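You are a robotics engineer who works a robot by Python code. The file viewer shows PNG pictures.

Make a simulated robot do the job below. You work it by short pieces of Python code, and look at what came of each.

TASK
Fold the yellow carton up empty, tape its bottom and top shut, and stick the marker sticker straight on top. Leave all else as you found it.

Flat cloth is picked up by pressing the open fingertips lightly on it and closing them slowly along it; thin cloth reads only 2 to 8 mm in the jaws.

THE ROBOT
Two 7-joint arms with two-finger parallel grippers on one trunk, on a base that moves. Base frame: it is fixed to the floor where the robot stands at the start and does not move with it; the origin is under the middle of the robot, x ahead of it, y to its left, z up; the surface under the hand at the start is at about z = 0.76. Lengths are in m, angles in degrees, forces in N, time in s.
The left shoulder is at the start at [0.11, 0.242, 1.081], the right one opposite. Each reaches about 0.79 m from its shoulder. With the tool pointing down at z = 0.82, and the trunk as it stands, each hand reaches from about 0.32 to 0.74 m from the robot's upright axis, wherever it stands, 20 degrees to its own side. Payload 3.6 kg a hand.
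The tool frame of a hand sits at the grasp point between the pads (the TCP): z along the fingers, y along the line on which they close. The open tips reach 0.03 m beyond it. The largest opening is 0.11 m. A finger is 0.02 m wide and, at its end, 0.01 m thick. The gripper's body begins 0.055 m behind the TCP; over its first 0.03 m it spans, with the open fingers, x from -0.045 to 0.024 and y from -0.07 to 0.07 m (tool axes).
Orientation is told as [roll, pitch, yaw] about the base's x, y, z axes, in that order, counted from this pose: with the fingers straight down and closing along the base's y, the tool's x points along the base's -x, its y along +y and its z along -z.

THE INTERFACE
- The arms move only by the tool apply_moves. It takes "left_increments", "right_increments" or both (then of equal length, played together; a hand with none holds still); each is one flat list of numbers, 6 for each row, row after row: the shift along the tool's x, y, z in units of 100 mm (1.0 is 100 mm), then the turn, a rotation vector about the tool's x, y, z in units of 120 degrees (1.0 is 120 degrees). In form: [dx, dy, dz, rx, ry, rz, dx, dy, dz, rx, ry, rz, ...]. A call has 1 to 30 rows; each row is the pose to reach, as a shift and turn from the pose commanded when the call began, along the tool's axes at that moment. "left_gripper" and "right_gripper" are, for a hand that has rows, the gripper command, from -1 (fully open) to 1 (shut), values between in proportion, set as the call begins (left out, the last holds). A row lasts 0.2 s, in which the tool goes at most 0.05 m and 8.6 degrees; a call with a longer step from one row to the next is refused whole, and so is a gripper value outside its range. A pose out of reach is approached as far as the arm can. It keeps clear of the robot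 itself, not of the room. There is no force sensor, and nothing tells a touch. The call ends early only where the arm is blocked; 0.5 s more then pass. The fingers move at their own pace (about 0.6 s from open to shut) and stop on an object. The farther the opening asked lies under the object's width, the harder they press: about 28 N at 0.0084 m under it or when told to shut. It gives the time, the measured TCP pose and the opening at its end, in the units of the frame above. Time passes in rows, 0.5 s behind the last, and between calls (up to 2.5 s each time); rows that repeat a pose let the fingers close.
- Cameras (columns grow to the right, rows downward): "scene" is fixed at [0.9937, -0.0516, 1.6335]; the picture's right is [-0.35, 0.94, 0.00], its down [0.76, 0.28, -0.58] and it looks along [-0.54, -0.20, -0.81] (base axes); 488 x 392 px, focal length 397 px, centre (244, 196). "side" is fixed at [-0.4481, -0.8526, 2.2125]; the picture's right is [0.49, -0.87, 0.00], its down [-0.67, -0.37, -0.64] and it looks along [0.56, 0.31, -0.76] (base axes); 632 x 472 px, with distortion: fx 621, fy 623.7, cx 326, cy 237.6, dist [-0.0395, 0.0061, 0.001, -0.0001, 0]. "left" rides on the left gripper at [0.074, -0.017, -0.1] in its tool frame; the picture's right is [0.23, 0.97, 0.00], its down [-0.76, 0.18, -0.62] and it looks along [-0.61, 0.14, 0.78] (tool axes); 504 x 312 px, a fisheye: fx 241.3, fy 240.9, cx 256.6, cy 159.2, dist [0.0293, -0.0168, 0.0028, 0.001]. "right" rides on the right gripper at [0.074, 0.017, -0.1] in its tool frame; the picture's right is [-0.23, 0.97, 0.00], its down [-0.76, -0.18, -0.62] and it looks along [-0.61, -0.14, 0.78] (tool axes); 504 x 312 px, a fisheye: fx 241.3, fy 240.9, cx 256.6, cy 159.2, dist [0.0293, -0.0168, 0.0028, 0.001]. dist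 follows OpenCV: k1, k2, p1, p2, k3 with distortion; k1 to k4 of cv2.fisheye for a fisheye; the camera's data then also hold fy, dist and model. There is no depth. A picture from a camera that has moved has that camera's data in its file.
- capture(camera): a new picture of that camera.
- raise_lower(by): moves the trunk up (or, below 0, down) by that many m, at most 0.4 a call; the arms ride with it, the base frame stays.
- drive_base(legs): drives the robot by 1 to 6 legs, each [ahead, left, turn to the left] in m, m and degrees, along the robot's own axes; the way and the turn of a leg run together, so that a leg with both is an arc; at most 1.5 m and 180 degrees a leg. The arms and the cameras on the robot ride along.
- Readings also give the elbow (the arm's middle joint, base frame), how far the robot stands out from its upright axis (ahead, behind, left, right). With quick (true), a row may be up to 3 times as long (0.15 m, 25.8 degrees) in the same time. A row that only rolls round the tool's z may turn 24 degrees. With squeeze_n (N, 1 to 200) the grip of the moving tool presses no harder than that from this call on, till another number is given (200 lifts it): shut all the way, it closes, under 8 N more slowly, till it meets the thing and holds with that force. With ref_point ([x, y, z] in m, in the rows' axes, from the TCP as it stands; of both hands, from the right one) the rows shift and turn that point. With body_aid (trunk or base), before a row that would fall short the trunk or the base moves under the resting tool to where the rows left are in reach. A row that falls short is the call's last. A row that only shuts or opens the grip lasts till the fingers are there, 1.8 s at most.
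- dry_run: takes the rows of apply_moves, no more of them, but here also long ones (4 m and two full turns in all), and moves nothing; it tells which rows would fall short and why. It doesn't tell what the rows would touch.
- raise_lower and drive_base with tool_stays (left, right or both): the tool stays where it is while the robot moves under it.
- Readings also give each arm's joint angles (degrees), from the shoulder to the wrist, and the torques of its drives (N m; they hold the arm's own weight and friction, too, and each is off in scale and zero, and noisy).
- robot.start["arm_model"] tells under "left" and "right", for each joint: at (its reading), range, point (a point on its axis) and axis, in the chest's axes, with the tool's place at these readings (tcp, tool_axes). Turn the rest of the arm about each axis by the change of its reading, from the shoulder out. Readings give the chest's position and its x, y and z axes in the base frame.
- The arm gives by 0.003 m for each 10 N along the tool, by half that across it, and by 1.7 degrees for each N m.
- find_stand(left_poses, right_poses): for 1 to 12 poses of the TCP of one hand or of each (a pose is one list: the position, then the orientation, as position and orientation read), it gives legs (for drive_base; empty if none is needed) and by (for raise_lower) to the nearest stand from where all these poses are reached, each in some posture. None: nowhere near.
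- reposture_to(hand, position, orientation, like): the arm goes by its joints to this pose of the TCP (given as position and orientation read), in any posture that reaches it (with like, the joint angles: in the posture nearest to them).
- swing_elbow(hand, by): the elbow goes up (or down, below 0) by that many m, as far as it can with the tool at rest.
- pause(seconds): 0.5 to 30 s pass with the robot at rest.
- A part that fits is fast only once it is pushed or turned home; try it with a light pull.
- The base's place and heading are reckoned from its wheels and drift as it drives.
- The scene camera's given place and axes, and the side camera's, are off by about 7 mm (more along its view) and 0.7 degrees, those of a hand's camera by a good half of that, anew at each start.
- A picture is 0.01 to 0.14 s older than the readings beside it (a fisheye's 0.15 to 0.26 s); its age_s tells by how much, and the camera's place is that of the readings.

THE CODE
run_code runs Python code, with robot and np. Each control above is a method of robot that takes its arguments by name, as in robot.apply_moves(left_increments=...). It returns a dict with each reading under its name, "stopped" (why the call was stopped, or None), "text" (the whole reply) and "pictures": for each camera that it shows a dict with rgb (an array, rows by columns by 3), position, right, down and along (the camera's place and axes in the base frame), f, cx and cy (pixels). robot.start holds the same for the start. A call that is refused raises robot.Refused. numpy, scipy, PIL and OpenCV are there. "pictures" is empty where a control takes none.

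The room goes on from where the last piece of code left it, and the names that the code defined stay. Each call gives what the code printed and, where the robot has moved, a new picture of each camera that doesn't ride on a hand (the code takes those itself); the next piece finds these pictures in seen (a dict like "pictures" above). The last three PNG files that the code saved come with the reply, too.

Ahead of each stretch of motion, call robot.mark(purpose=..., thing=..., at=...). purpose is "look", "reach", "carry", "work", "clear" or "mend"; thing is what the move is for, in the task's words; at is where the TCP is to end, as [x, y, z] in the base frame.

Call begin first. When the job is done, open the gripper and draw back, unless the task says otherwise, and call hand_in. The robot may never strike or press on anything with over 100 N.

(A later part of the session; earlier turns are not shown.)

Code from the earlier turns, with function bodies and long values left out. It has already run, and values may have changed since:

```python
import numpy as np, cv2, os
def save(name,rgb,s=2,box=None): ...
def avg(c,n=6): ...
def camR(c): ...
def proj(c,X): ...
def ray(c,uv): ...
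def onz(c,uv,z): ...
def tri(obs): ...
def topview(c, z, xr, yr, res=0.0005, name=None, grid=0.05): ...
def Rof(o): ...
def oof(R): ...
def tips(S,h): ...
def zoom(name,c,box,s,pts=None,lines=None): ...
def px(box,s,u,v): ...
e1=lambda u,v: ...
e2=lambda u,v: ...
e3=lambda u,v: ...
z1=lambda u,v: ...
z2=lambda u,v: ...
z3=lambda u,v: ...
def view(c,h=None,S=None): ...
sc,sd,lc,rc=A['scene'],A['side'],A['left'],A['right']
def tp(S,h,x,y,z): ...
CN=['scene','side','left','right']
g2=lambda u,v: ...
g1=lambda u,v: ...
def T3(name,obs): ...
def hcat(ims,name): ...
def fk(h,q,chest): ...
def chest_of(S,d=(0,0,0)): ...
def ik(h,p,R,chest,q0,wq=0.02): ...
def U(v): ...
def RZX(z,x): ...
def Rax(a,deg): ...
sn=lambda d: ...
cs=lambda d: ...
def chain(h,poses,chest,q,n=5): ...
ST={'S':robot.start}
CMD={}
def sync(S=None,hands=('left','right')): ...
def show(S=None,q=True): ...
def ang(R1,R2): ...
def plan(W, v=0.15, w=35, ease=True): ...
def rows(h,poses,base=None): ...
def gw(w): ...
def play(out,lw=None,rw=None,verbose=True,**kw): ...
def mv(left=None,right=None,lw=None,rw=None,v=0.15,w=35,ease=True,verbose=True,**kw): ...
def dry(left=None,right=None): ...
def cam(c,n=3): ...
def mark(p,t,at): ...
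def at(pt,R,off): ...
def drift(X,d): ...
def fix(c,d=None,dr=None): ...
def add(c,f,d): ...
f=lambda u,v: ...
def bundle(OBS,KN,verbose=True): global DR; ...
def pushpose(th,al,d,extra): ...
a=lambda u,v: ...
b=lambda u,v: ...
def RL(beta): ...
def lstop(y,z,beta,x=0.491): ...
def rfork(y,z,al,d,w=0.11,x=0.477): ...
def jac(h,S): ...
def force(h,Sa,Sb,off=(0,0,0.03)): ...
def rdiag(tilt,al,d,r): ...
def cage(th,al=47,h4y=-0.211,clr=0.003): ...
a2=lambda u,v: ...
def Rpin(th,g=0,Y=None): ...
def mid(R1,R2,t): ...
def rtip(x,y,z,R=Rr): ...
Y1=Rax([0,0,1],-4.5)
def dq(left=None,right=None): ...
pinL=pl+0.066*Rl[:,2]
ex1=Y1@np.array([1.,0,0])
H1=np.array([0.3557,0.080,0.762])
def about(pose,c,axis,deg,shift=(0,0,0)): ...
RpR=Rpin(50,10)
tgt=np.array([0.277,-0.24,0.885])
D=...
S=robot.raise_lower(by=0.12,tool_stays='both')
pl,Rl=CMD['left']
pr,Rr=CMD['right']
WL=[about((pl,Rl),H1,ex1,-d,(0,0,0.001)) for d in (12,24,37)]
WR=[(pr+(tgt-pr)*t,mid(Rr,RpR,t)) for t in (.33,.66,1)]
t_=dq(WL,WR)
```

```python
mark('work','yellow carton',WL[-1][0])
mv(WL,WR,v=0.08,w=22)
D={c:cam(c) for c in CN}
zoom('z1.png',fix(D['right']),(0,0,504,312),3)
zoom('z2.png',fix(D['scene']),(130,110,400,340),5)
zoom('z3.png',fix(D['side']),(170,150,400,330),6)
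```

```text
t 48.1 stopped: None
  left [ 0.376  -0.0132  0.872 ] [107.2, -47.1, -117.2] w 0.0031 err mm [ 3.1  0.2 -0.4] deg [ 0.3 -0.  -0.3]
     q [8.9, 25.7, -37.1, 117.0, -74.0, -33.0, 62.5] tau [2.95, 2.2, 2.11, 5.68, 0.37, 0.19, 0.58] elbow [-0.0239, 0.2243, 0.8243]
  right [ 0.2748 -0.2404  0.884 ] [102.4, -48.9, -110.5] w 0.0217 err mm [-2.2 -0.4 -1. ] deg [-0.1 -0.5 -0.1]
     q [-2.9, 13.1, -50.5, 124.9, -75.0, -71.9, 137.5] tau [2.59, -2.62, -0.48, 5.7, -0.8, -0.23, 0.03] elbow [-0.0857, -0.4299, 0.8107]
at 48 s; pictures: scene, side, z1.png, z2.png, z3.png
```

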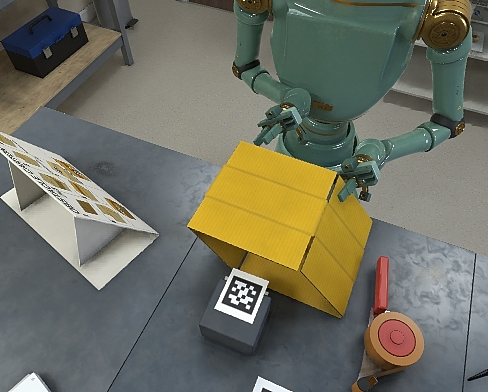

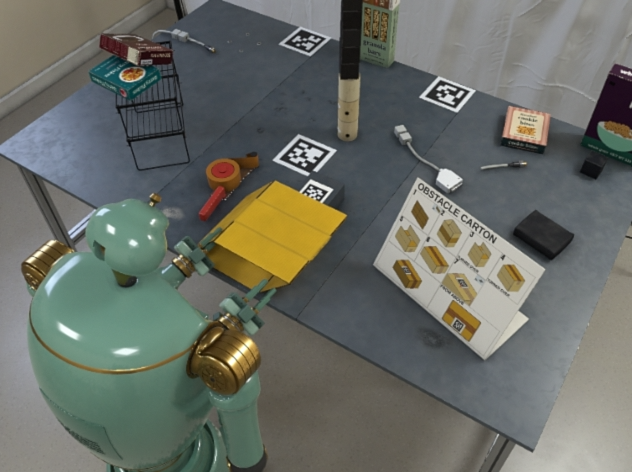

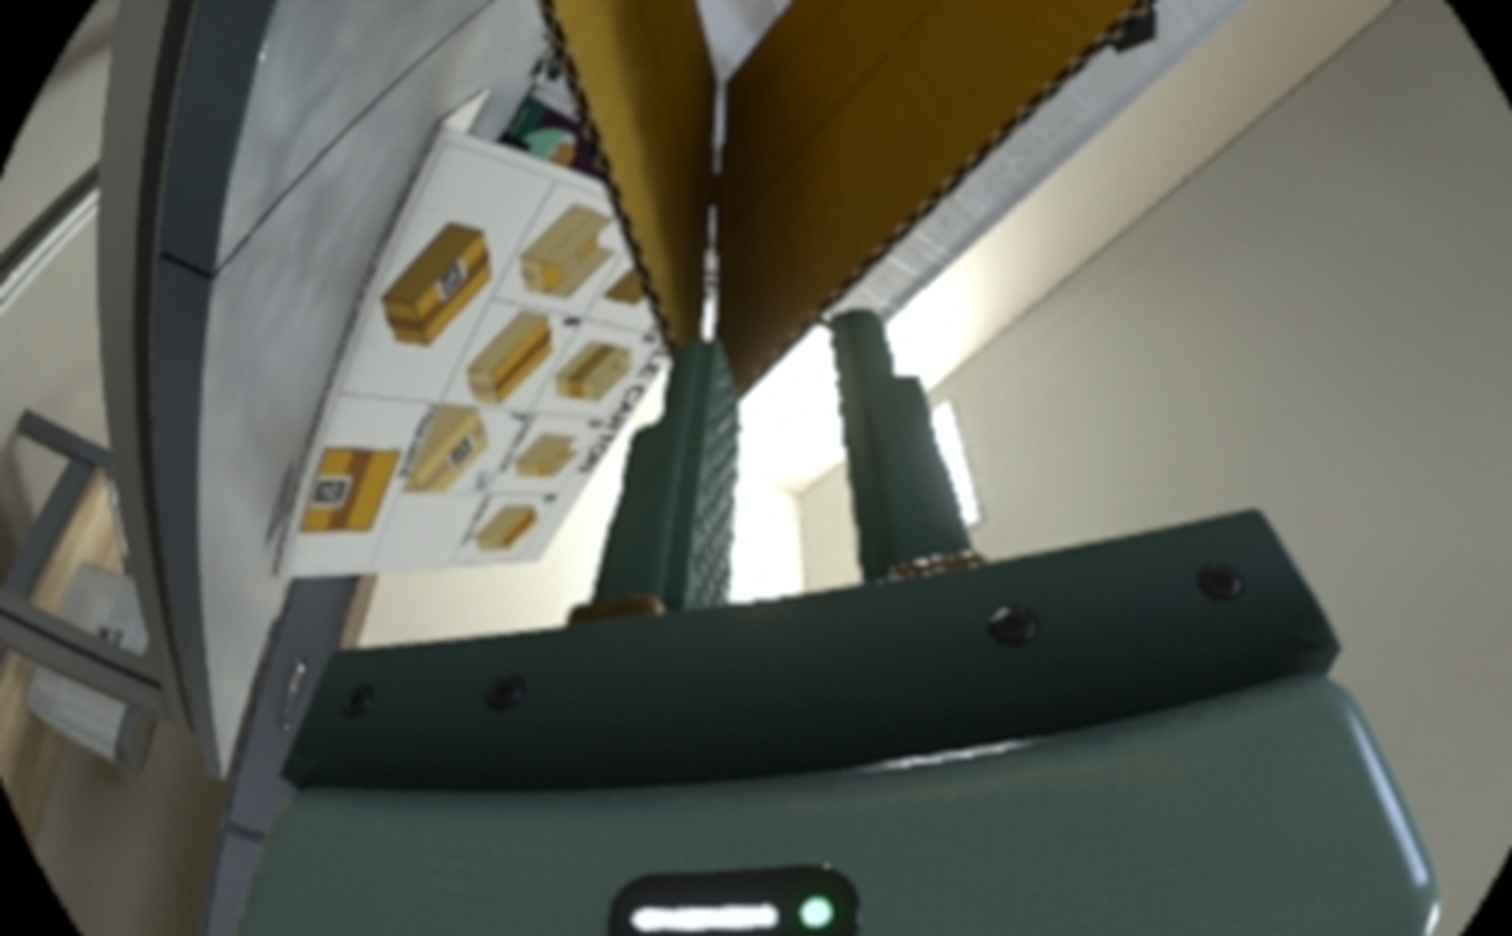

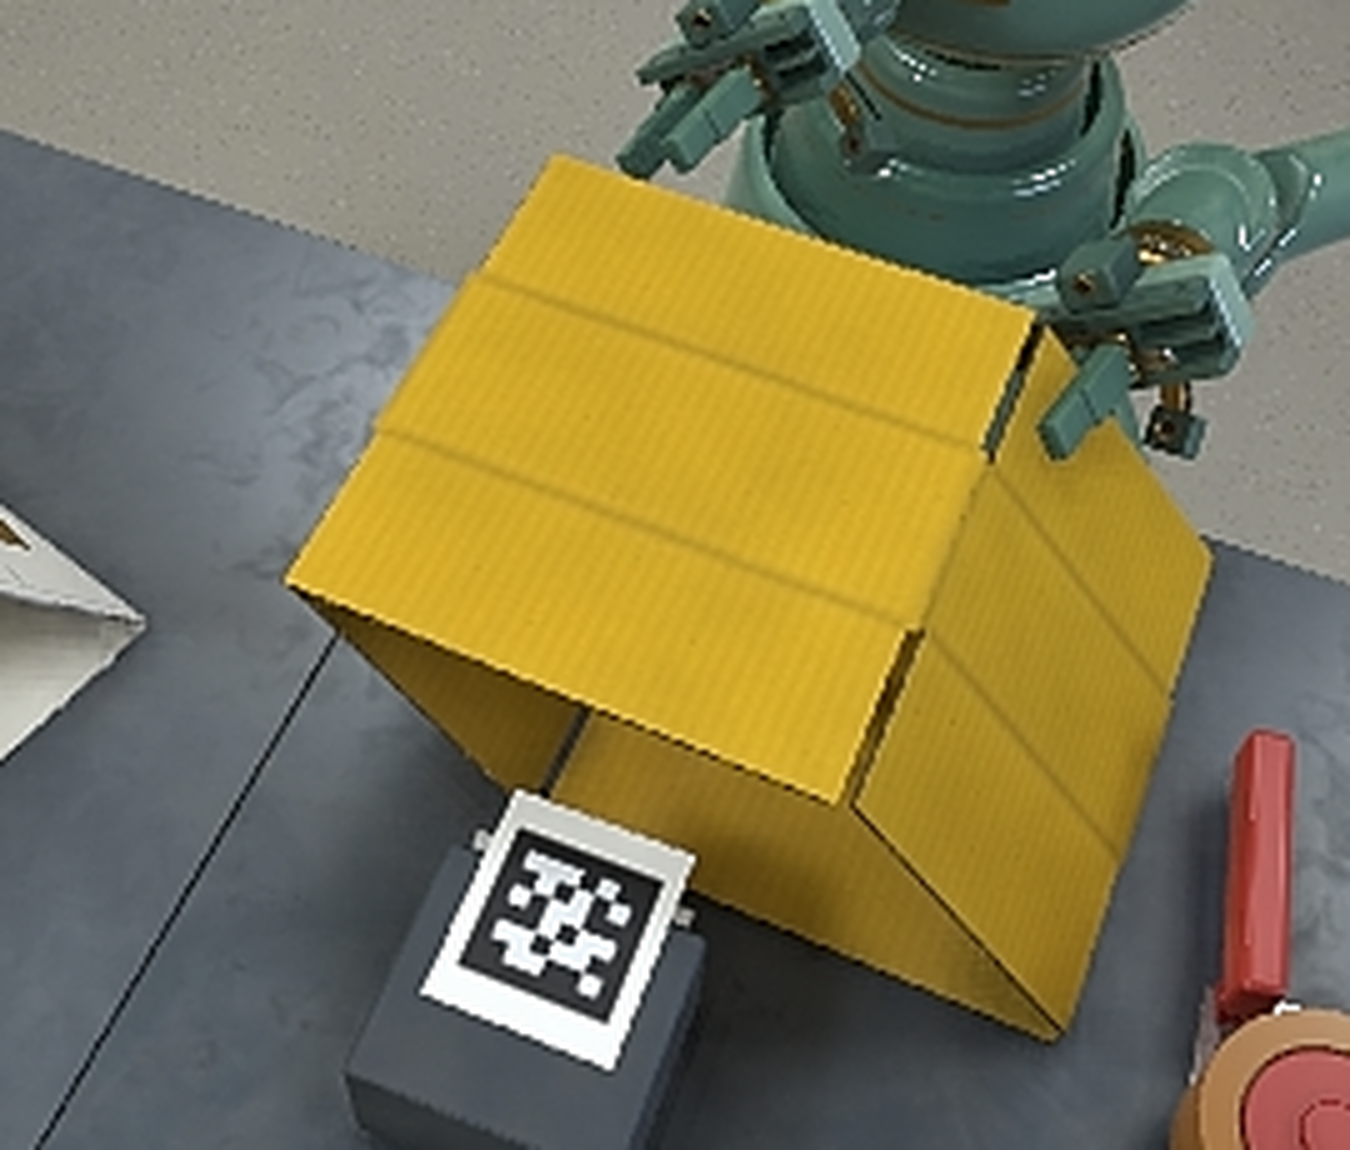

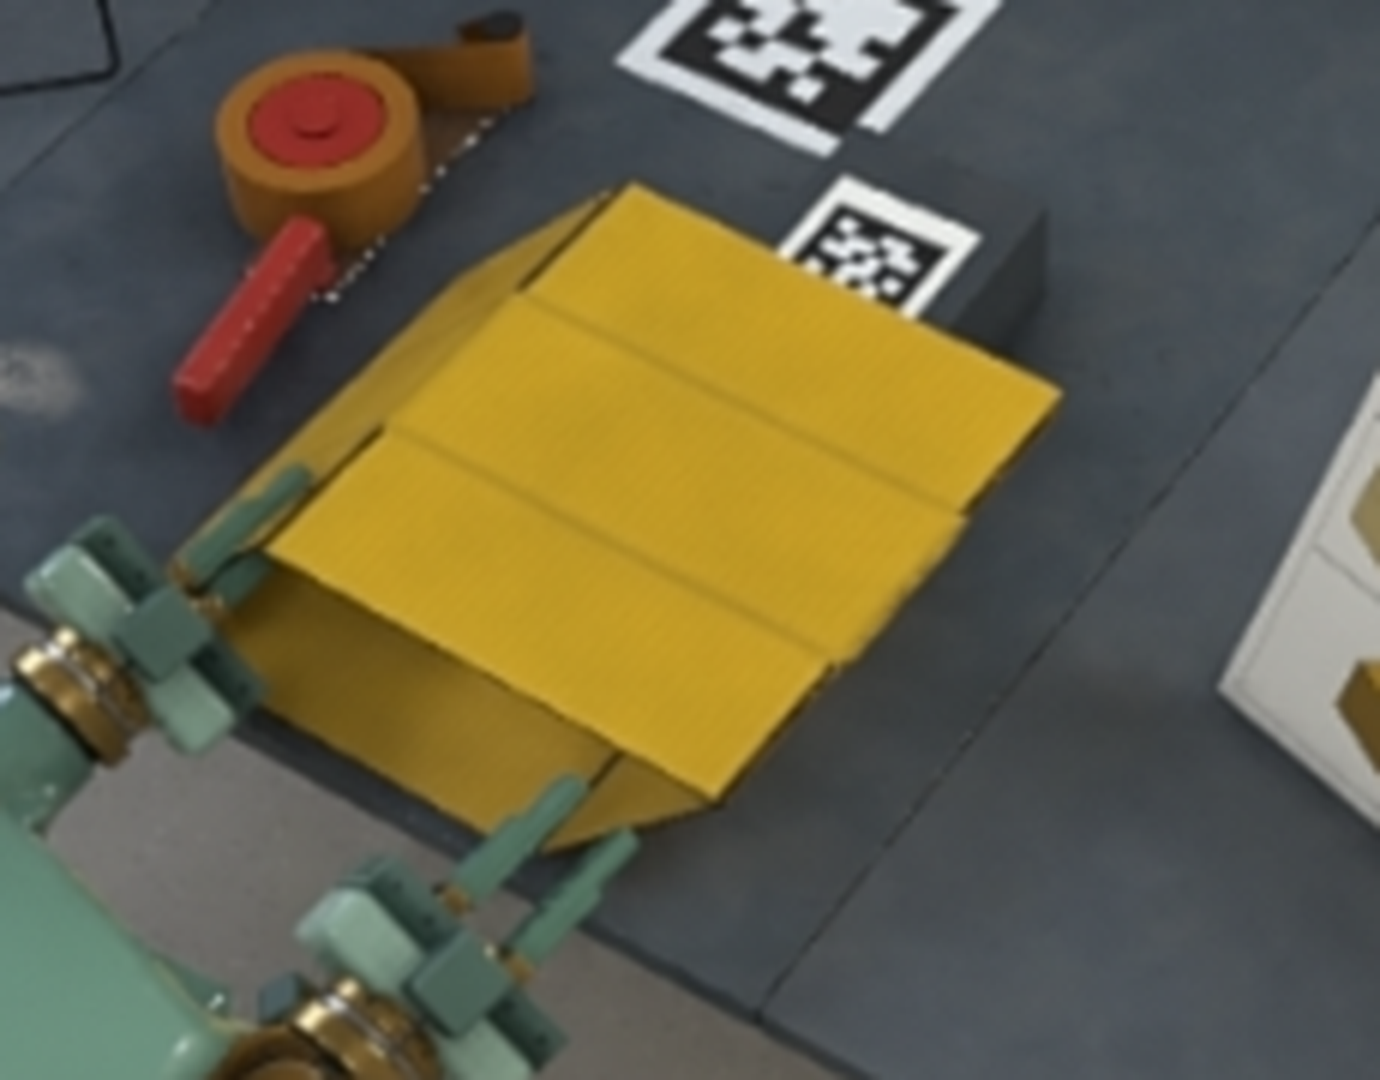

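```python
Q={}
for k,(u1,u2) in dict(Bnr=((553,157),(715,801)),Bns=((1036,315),(268,550)),h2n=((987,459),(384,428)),h2f=((920,630),(524,291)),h3n=((478,272),(843,664)),h3f=((373,430),(968,519)),Bfr=((286,581),(1063,392)),Bfs=((839,805),(632,182))).items():
    Q[k]=T3(k,[(sc,a2(*u1)),(sd,b(*u2))])
print('B slope',np.degrees(np.arctan2(Q['Bnr'][2]-Q['Bns'][2],Q['Bns'][1]-Q['Bnr'][1])))
# D flap's near edge: intersect rays of the right camera and the side camera with the plane of the near ends
nrm=U(Q['h3f']-Q['h3n']+Q['h2f']-Q['h2n']); print('axis',nrm)
def onpl(c,uv,p0,n):
    d=ray(c,uv); return c['position']+d*((p0-c['position'])@n)/(d@n)
p0=Q['Bnr']+0.003*nrm
for uv in [(545,3),(605,175),(668,345)]: print('D edge',onpl(fix(D['right']),z3(*uv),p0,nrm))
for uv in [(1150,3),(950,197),(745,390)]: print('B edge',onpl(fix(D['right']),z3(*uv),Q['Bnr'],nrm))
for uv in [(545,851),(600,838),(715,808)]: print('D side',onpl(fix(sd),b(*uv),p0,nrm))
```

```text
Bnr [ 0.3276 -0.2926  0.8975] [[0.4, -0.1], [0.4, 0.0]]
Bns [ 0.3459 -0.0398  0.8989] [[0.2, -0.0], [0.1, 0.0]]
h2n [ 0.4349 -0.0422  0.8965] [[0.3, -0.1], [0.2, 0.0]]
h2f [ 0.5373 -0.0508  0.9013] [[-1.0, 0.2], [-0.7, -0.2]]
h3n [ 0.4163 -0.3014  0.9004] [[-0.9, 0.1], [-0.8, -0.1]]
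h3f [ 0.5191 -0.31    0.8988] [[-0.1, 0.0], [-0.1, -0.0]]
Bfr [ 0.6078 -0.312   0.9011] [[-0.2, 0.0], [-0.1, -0.0]]
Bfs [ 0.6263 -0.0591  0.9016] [[0.1, -0.0], [0.0, 0.0]]
B slope -0.3184356530485669
axis [ 0.99636532 -0.08374842  0.01556734]
D edge [ 0.33806463 -0.2198119   0.80885492]
D edge [ 0.33530018 -0.24703141  0.83935575]
D edge [ 0.33195003 -0.27993685  0.87675405]
B edge [ 0.34016674 -0.1415275   0.90275195]
B edge [ 0.33486571 -0.20447801  0.90337856]
B edge [ 0.32867089 -0.2786778   0.90069298]
D side [ 0.34210453 -0.18016485  0.76357824]
D side [ 0.33836897 -0.2170298   0.80434324]
D side [ 0.33109825 -0.28846046  0.88541585]
at 48 s; pictures: none, as the robot has not moved
```

```python
RpR=Rpin(48.3,10)
edge=np.array([0.3345,-0.2535,0.8468]); pinR=edge+0.026*RpR[:,2]
WR=[(pinR-0.075*RpR[:,2]+np.array([0,0,0.008]),RpR),(pinR-0.06*RpR[:,2],RpR),(pinR,RpR)]
t_=dq(None,WR); print(t_)
if 'every row' in t_:
    mark('reach','yellow carton',pinR)
    mv(None,WR,rw=0.03,v=0.07,verbose=False)
    D={c:cam(c) for c in ['right']}
    zoom('z1.png',fix(D['right']),(0,0,504,312),2.5)
    show()
```

```text
every row is in reach
t 50.5 stopped: None
  left [ 0.3749 -0.0113  0.8728] [107.5, -47.3, -117.4] w 0.0031 err mm [2.  2.1 0.4] deg [ 0.  -0.1 -0.3]
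     q [8.9, 25.8, -37.1, 116.9, -74.5, -32.9, 63.2] tau [3.67, 1.2, 1.67, 5.17, 0.44, 0.03, 0.49] elbow [-0.0226, 0.2225, 0.8227]
  right [ 0.3598 -0.2588  0.85  ] [101.8, -47.5, -110.2] w 0.0297 err mm [ 0.  -0.3 -0.2] deg [-0.3 -0.4 -0.3]
     q [7.3, 12.2, -42.9, 111.8, -69.8, -65.7, 143.5] tau [5.09, -2.18, 0.91, 6.2, -0.7, -0.19, 0.07] elbow [-0.0287, -0.4271, 0.8021]
at 51 s; pictures: scene, side, z1.png
```

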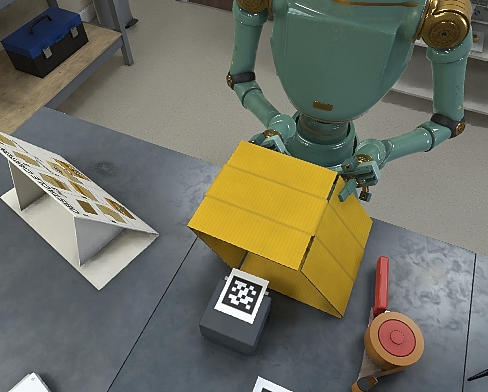

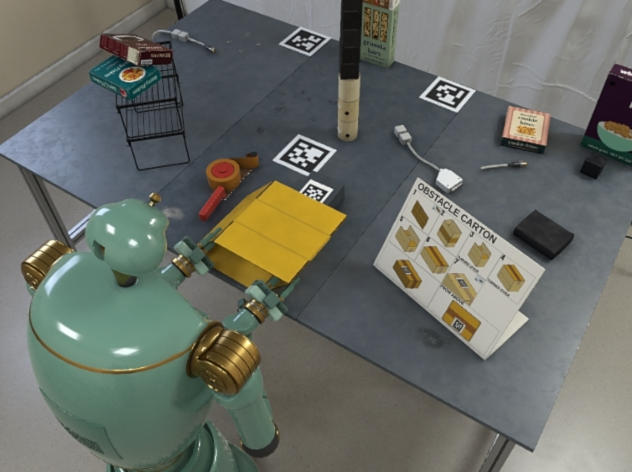

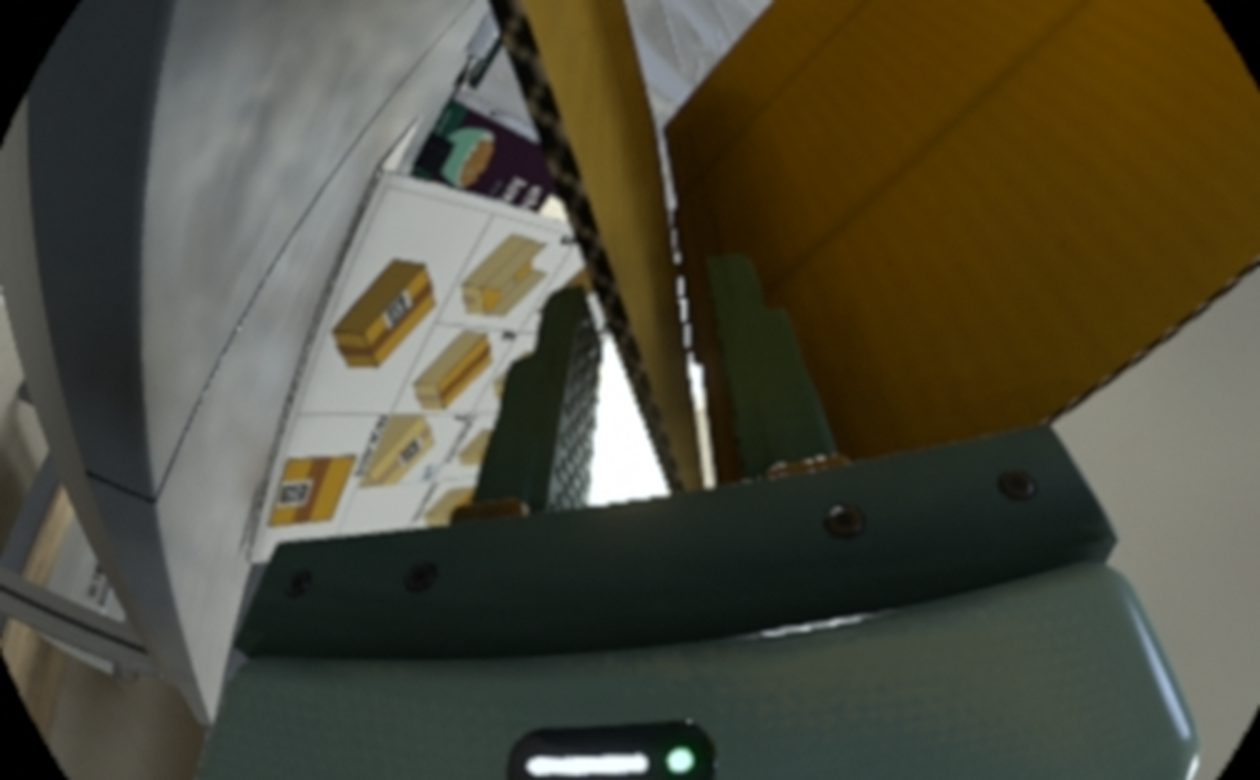

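```python
S=play({'right':[CMD['right']]},rw=0.0,verbose=False); print(S['right_width'])
LI,WI=0.257,0.177
def panel(c,F,th,side):
    a_,e_,w_=F.T; u=-cs(th)*e_+sn(th)*w_; n=sn(th)*e_+cs(th)*w_
    return np.array(c)+side*(LI/2*e_+0.0015*n),np.stack([a_,n,u],1)
F0=Rax([0,0,1],-4.6); th0=49.0
c0=np.array([0.492,0.069,0.762])-LI/2*F0[:,1]+WI/2*(-cs(th0)*F0[:,1]+sn(th0)*F0[:,2])
REL={}
def setrel(c,F,th):
    for h,s in (('left',1),('right',-1)):
        p,R=panel(c,F,th,s); REL[h]=(R.T@(CMD[h][0]-p),R.T@CMD[h][1]); print(h,np.round(REL[h][0],4),np.round(REL[h][1],2).tolist())
setrel(c0,F0,th0); print(c0)
def hands(c,F,th):
    o=[]
    for h,s in (('left',1),('right',-1)):
        p,R=panel(c,F,th,s); o.append((p+R@REL[h][0],R@REL[h][1]))
    return o
def path(L):
    Hs=[hands(*k) for k in L]; return [h[0] for h in Hs],[h[1] for h in Hs]
seq=[(np.array([0.478,-0.112,0.848]),F0,62),(np.array([0.477,-0.11,0.866]),F0,76),(np.array([0.476,-0.11,0.878]),F0,90)]
WL,WR=path(seq)
t_=dq(WL,WR); print(t_)
if 'every row' in t_:
    mark('work','yellow carton',WR[-1][0])
    mv(WL,WR,v=0.08,w=25)
```

```text
0.003
left [-0.1121  0.0017  0.0549] [[0.26, -0.01, 0.97], [-0.01, 1.0, 0.01], [-0.97, -0.01, 0.26]]
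right [-0.1055 -0.0011  0.0306] [[0.17, -0.0, 0.99], [0.01, 1.0, -0.0], [-0.98, 0.01, 0.17]]
[ 0.47703799 -0.11696029  0.8287918 ]
every row is in reach
t 53.8 stopped: None
  left [0.3777 0.0325 0.9309] [-176.2, -75.1, 171.6] w 0.0029 err mm [ 2.9  2.2 -2. ] deg [-0.2  0.1 -0.6]
     q [3.7, 18.3, -25.1, 125.9, -63.5, -31.2, 85.3] tau [5.28, 0.59, 3.52, 7.19, -0.22, -0.51, 0.31] elbow [-0.0453, 0.1925, 0.8141]
  right [ 0.36   -0.2314  0.9099] [179.8, -80.0, 176.1] w 0.003 err mm [-0.3  0.8  1.3] deg [-0.7 -0.   0.4]
     q [14.6, 16.6, -49.7, 120.8, -58.5, -68.2, 92.7] tau [5.84, -1.45, 2.95, 6.0, -1.09, -0.81, 0.13] elbow [0.0076, -0.4442, 0.8117]
at 54 s; pictures: scene, side
```

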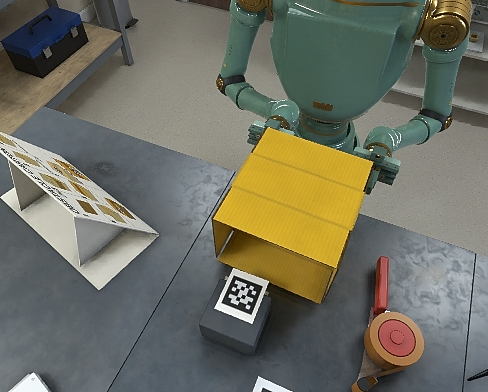

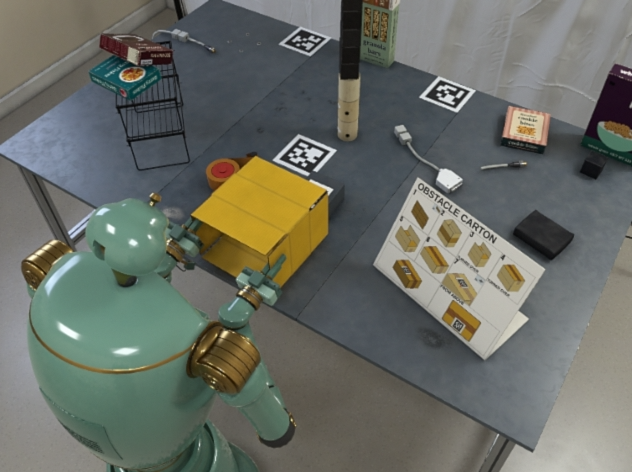

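```python
mark('carry','yellow carton',CMD['right'][0]+np.array([0,0,0.085]))
S0=ST['S']
S=robot.raise_lower(by=0.085); ST['S']=S; print(S['text'])
for h in CMD:
    CMD[h]=(CMD[h][0]+np.array(S[h+'_position'])-np.array(S0[h+'_position']),CMD[h][1])
show(q=False)
FU=Rax([0,0,1],-6)@Rax([0,1,0],90)
cN=np.array([0.476,-0.11,0.963])
def Fp(t): return mid(F0,FU,t)
seq=[(np.array([0.468,-0.11,0.955]),Fp(1/3),90),(np.array([0.458,-0.11,0.945]),Fp(2/3),90),(np.array([0.452,-0.11,0.925]),FU,90)]
WL,WR=path(seq); print(dq(WL,WR))
```

```text
time: 55.4
left_position: [0.3786, 0.0328, 1.0147]
left_orientation: [-176.2, -75.7, 171.6]
left_width: 0.0029
left_joint angles: [-1.9, -0.3, -11.7, 121.2, -36.3, -10.8, 38.5]
left_joint torques: [5.88, -1.17, 1.14, 8.19, 0.1, 0.4, 0.33]
left_elbow: [-0.081, 0.0981, 0.889]
right_position: [0.3605, -0.2318, 0.9928]
right_orientation: [-179.9, -79.9, 175.6]
right_width: 0.003
right_joint angles: [-1.2, -3.1, -29.5, 116.2, -74.9, -36.4, 77.9]
right_joint torques: [5.94, -4.22, 0.71, 7.0, -0.41, -0.53, 0.19]
right_elbow: [-0.0751, -0.3456, 0.8884]
trunk travel left (down, up): [-0.316, 0.447]
robot x, y, heading: [-0.1249, -0.1367, 0.5]
stands out: [0.534, 0.318, 0.296, 0.301]
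chest position: [-0.0739, -0.1363, 1.2016]
chest axes: [[0.9909, 0.0085, -0.1345], [-0.0086, 1.0, -0.0001], [0.1345, 0.0013, 0.9909]]
t 55.4 stopped: None
  left [0.3786 0.0328 1.0147] [-176.2, -75.7, 171.6] w 0.0029 err mm [ 2.9  2.2 -2. ] deg [-0.1  0.7 -0.6]
  right [ 0.3605 -0.2318  0.9928] [-179.9, -79.9, 175.6] w 0.003 err mm [-0.3  0.8  1.3] deg [-0.7 -0.1  0.2]
every row is in reach
at 55 s; pictures: scene, side
```

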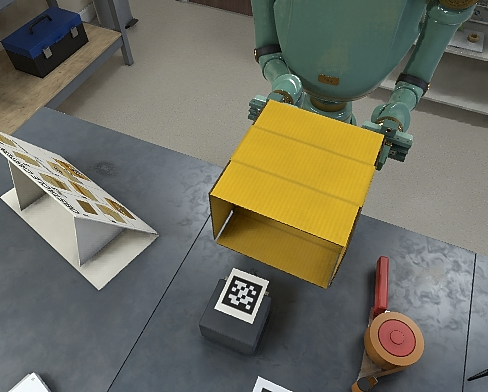

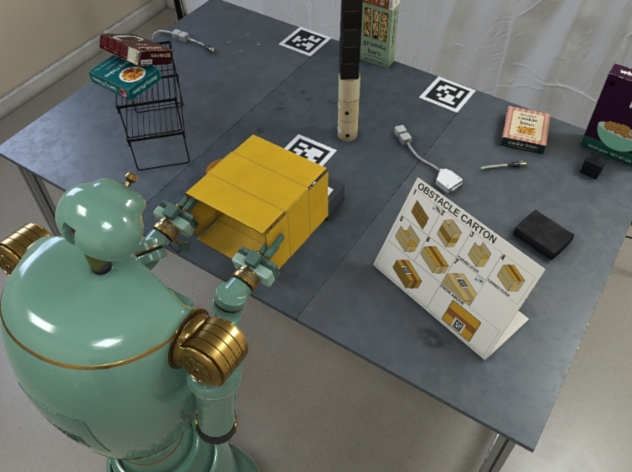

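```python
mark('carry','yellow carton',WR[-1][0])
Su=mv(WL,WR,v=0.10,w=32)
cU=np.array([0.452,-0.11,0.925])
def tz(S): return S['left_joint torques'][6],S['right_joint torques'][6]
if not Su['stopped']:
    WL,WR=path([(cU,FU,t) for t in (103,116,128)]); t_=dq(WL,WR); print(t_)
    if 'every row' in t_:
        mark('work','yellow carton',WR[-1][0])
        So=mv(WL,WR,v=0.10,w=32)
        D={c:cam(c) for c in ['scene','side']}
        zoom('z2.png',fix(D['scene']),(130,60,400,340),4)
        zoom('z3.png',fix(D['side']),(150,110,400,330),5)
        WL,WR=path([(cU,FU,t) for t in (115,102,90)])
        Sb=mv(WL,WR,v=0.10,w=32)
        print(tz(Su),tz(So),tz(Sb))
```

```text
t 60.8 stopped: None
  left [0.5229 0.0165 1.0376] [-0.3, -14.5, -5.8] w 0.0029 err mm [2.5 1.3 0.5] deg [-0.7  0.5 -0.6]
     q [68.8, -12.9, 3.6, 64.5, 46.9, -144.2, 54.3] tau [17.51, -0.45, -0.75, 5.62, -0.21, 0.11, 0.15] elbow [0.226, 0.0398, 1.0768]
  right [ 0.4698 -0.2431  1.0335] [0.2, -10.3, -6.5] w 0.003 err mm [1.1 0.4 3. ] deg [ 0.1 -0.4  0.2]
     q [81.1, 16.1, -58.3, 77.2, 107.6, -134.1, 105.9] tau [18.26, -0.22, 5.89, 1.9, -0.04, -0.3, 0.1] elbow [0.2473, -0.4383, 1.1267]
every row is in reach
t 63.4 stopped: None
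  left [0.5133 0.0519 1.0365] [0.3, -14.4, 32.4] w 0.0029 err mm [ 3.   2.3 -0.6] deg [-0.4  0.4 -0.3]
     q [68.6, -17.1, 10.9, 66.1, 29.4, -146.5, 83.9] tau [17.26, -1.64, -1.87, 6.18, -0.45, 0.01, 0.43] elbow [0.2202, 0.0205, 1.0807]
  right [ 0.465  -0.2222  1.0346] [-0.1, -10.1, 31.5] w 0.003 err mm [-0.8  1.6  4.1] deg [-0.1 -0.2  0.2]
     q [77.9, 13.6, -52.0, 76.4, 106.8, -133.7, 66.8] tau [17.47, 0.36, 5.88, 2.71, -0.08, -0.13, 0.16] elbow [0.2458, -0.4279, 1.1116]
t 65.3 stopped: None
  left [0.5218 0.0178 1.0358] [-0.6, -14.5, -5.4] w 0.0029 err mm [ 1.4  2.6 -1.3] deg [-1.   0.6 -0.3]
     q [68.4, -12.7, 3.3, 64.9, 47.5, -144.2, 55.0] tau [17.2, -1.16, -1.35, 6.4, -0.47, -0.01, 0.25] elbow [0.2277, 0.0394, 1.0767]
  right [ 0.4665 -0.2445  1.0328] [0.2, -10.2, -6.4] w 0.003 err mm [-2.2 -1.   2.3] deg [ 0.1 -0.3  0.3]
     q [81.7, 16.7, -59.6, 77.5, 108.0, -132.8, 105.6] tau [18.3, 0.44, 5.98, 1.61, -0.2, -0.32, 0.21] elbow [0.2462, -0.4398, 1.1268]
(0.15, 0.1) (0.43, 0.16) (0.25, 0.21)
at 65 s; pictures: scene, side, z2.png, z3.png
```

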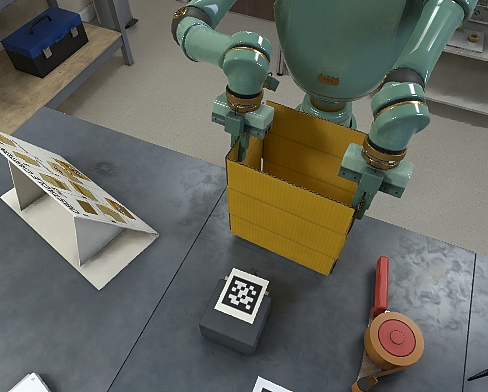

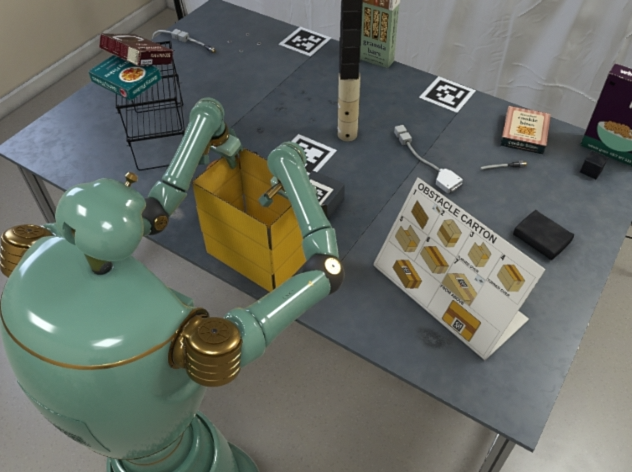

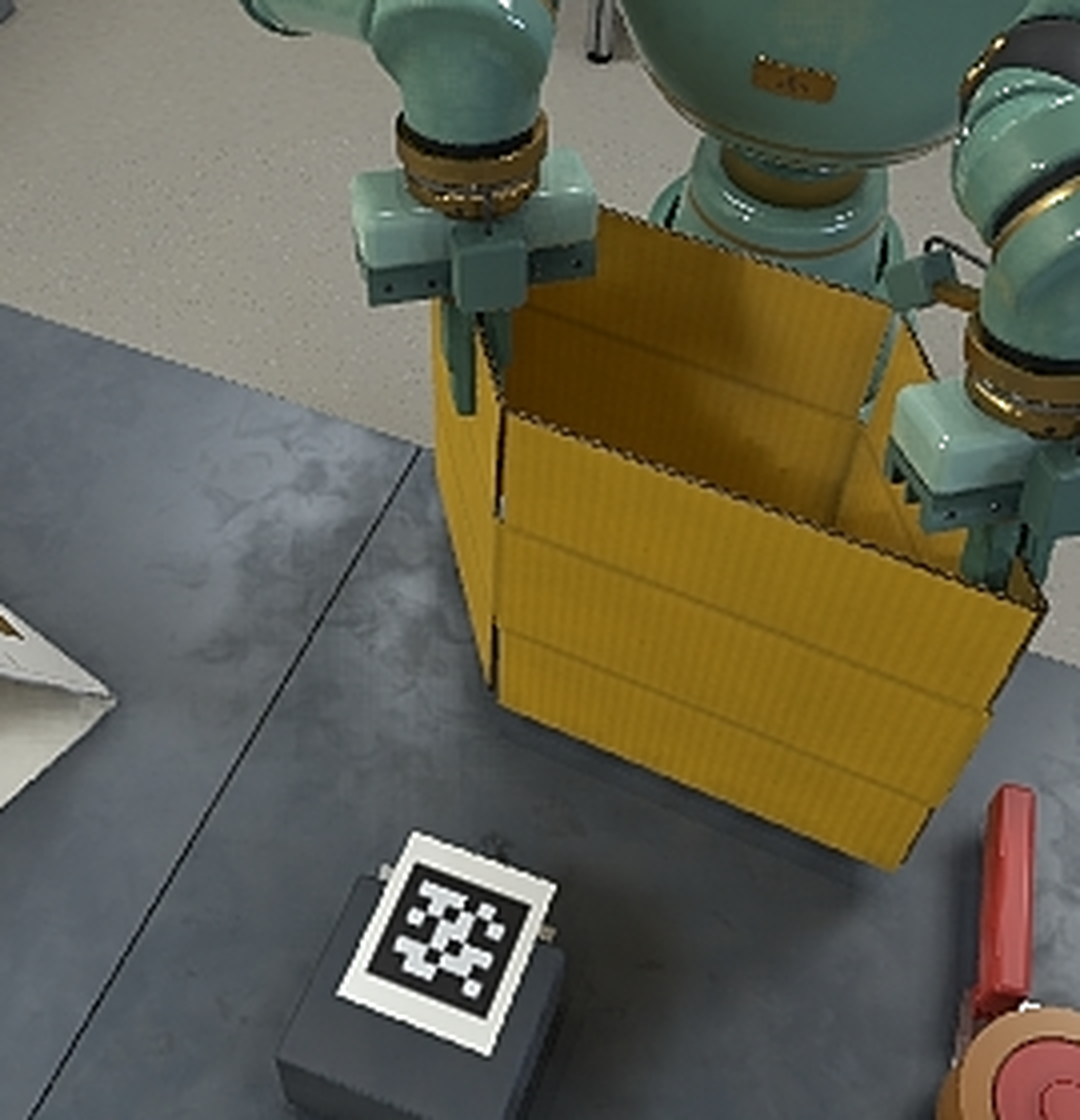

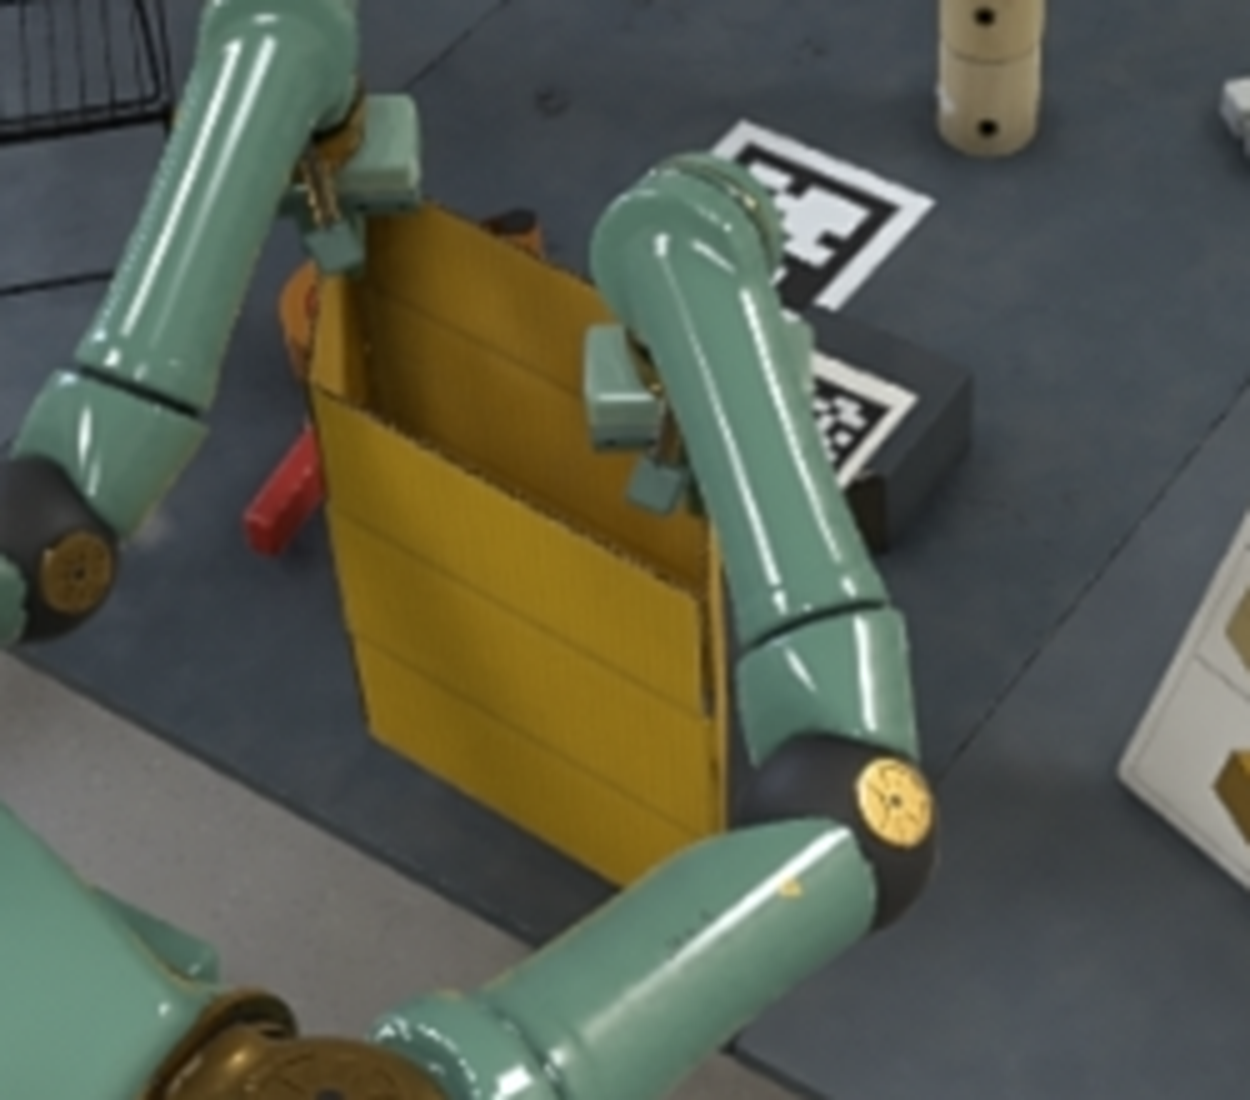

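```python
def boxlines(c,F,th=90,fl=(0,0)):
    # outer edges of walls + open flaps
    a_,e_,w_=F.T; u=-cs(th)*e_+sn(th)*w_; c=np.array(c); Lo,Wo=0.263,0.183
    cor=[c+s*Lo/2*e_+t*Wo/2*u for s,t in ((1,1),(1,-1),(-1,-1),(-1,1))]; Ls=[]
    for i in range(4):
        p,q=cor[i],cor[(i+1)%4]
        for k in (-0.0495-fl[0],-0.0495,0.0495,0.0495+fl[1]): Ls.append((p+k*a_,q+k*a_))
        Ls.append((p-(0.0495+fl[0])*a_,p+(0.0495+fl[1])*a_))
    return Ls
D={c:cam(c) for c in CN}
Ls=boxlines(cU,FU,90,(0.09,0.09))
zoom('z2.png',fix(D['scene']),(200,80,400,300),6,None,Ls)
zoom('z3.png',fix(D['side']),(170,120,340,310),7,None,Ls)
```

```text
at 65 s; pictures: z2.png, z3.png
```

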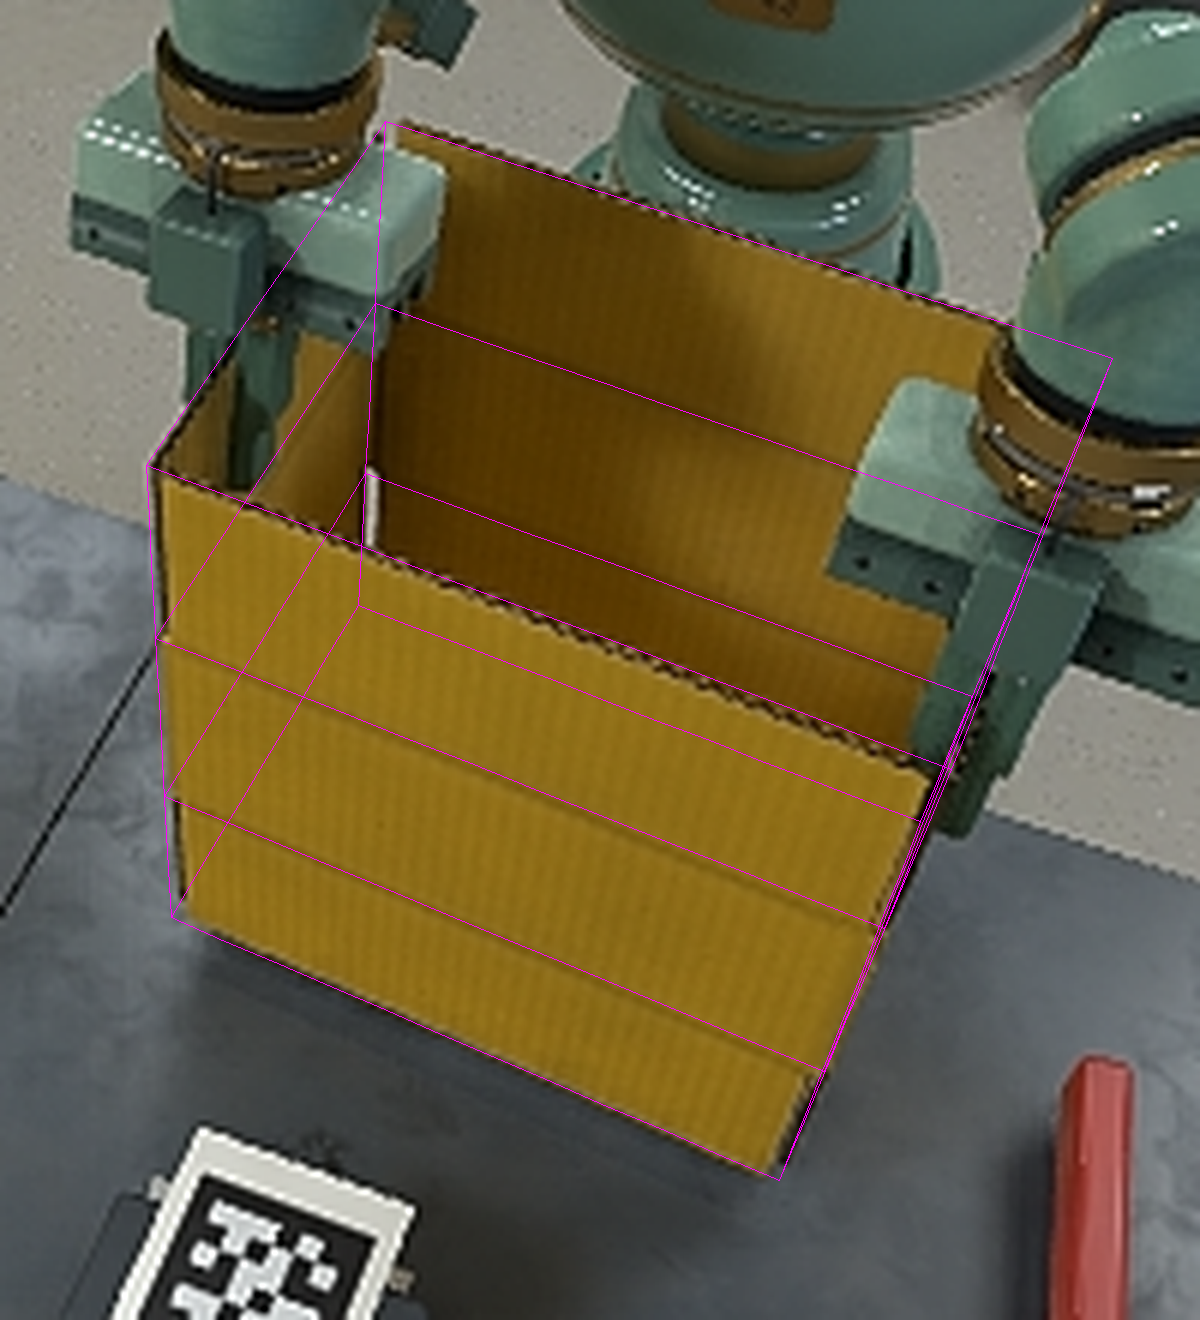

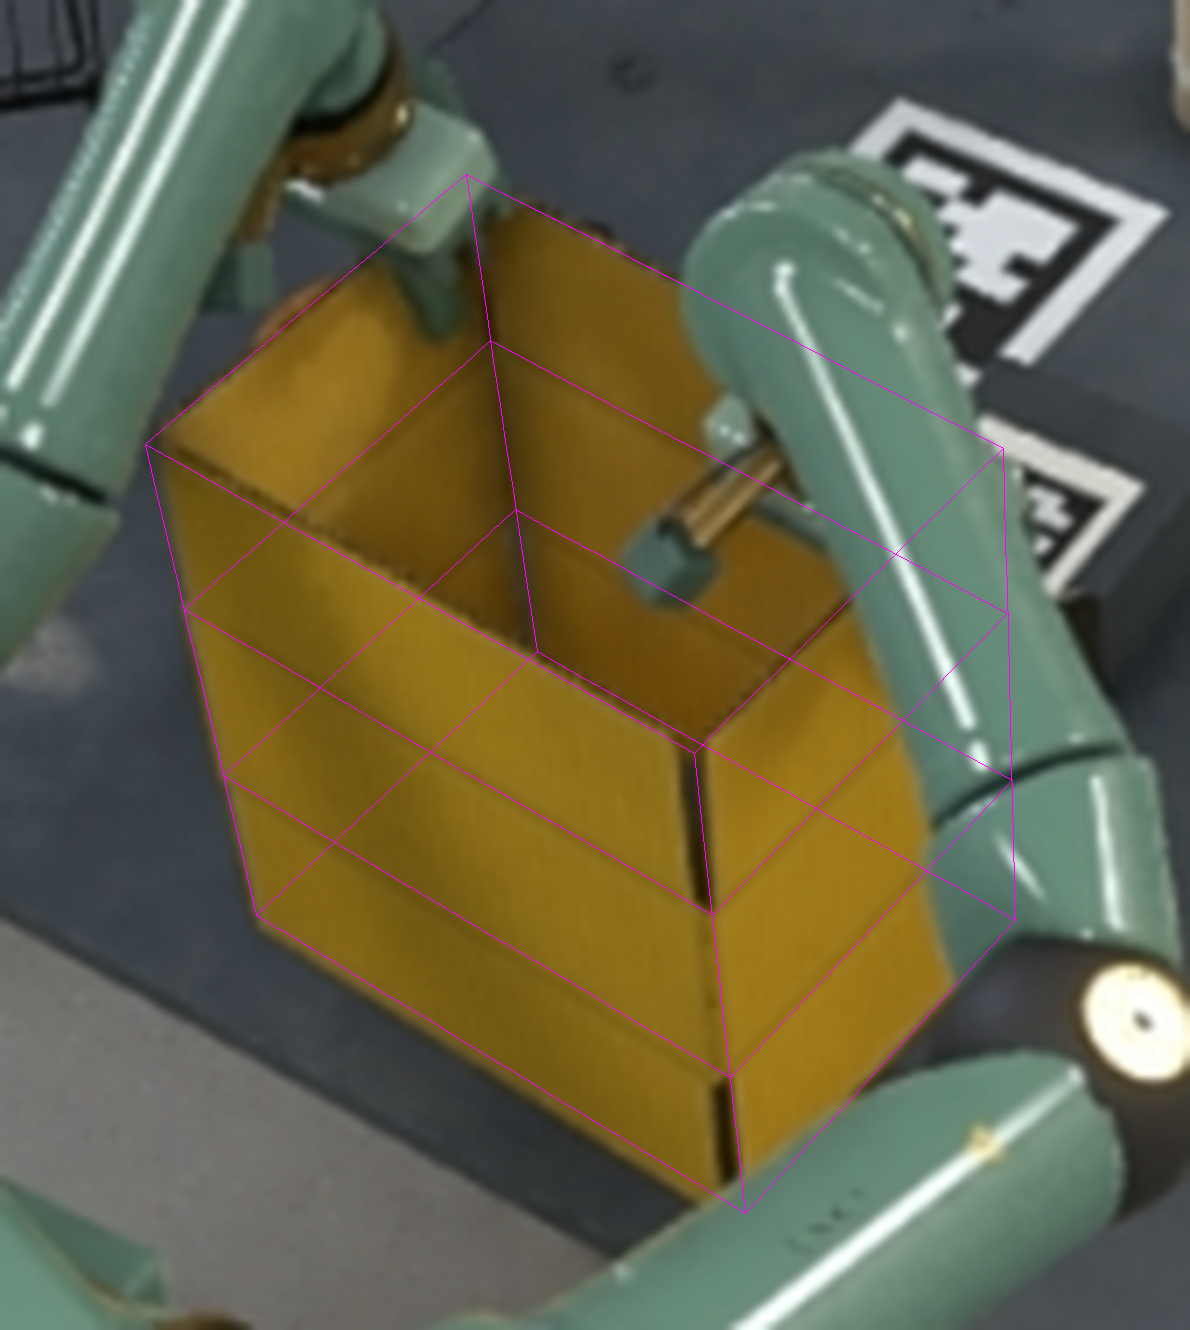

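```python
cB=np.array([0.452,-0.11,0.8990])
WL,WR=path([(cB,FU,90)])
mark('carry','yellow carton',WR[-1][0])
mv(WL,WR,v=0.05,verbose=False); show(q=False)
mark('clear','yellow carton',WR[-1][0])
play({'left':[CMD['left']],'right':[CMD['right']]},lw=0.035,rw=0.035)
D={c:cam(c) for c in CN}
Ls=boxlines(cB,FU,90,(0.09,0.09))
zoom('z2.png',fix(D['scene']),(200,80,400,300),5,None,Ls)
zoom('z3.png',fix(D['side']),(170,120,340,310),6,None,Ls)
```

```text
t 66.3 stopped: None
  left [0.5208 0.0171 1.0159] [-0.4, -15.2, -5.4] w 0.0029 err mm [0.4 1.9 4.8] deg [-0.8 -0.1 -0.2]
  right [ 0.4672 -0.2445  1.0114] [0.0, -10.8, -6.4] w 0.003 err mm [-1.5 -1.   6.9] deg [-0.2 -0.9  0.3]
t 67.2 stopped: None
  left [0.522  0.018  1.0106] [-0.2, -14.5, -5.4] w 0.0347 err mm [ 1.6  2.8 -0.5] deg [-0.6  0.5 -0.2]
     q [65.4, -11.1, 0.5, 65.0, 46.3, -139.2, 52.6] tau [17.25, -2.2, -0.7, 5.63, -0.02, 0.08, 0.1] elbow [0.2175, 0.0482, 1.0644]
  right [ 0.4671 -0.2439  1.0091] [-0.3, -10.5, -6.7] w 0.0353 err mm [-1.6 -0.4  4.6] deg [-0.4 -0.5 -0.1]
     q [78.0, 16.0, -58.3, 77.2, 102.8, -131.2, 103.8] tau [17.97, -0.92, 5.93, 2.12, -0.03, -0.1, 0.03] elbow [0.2411, -0.4402, 1.1113]
at 67 s; pictures: scene, side, z2.png, z3.png
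```

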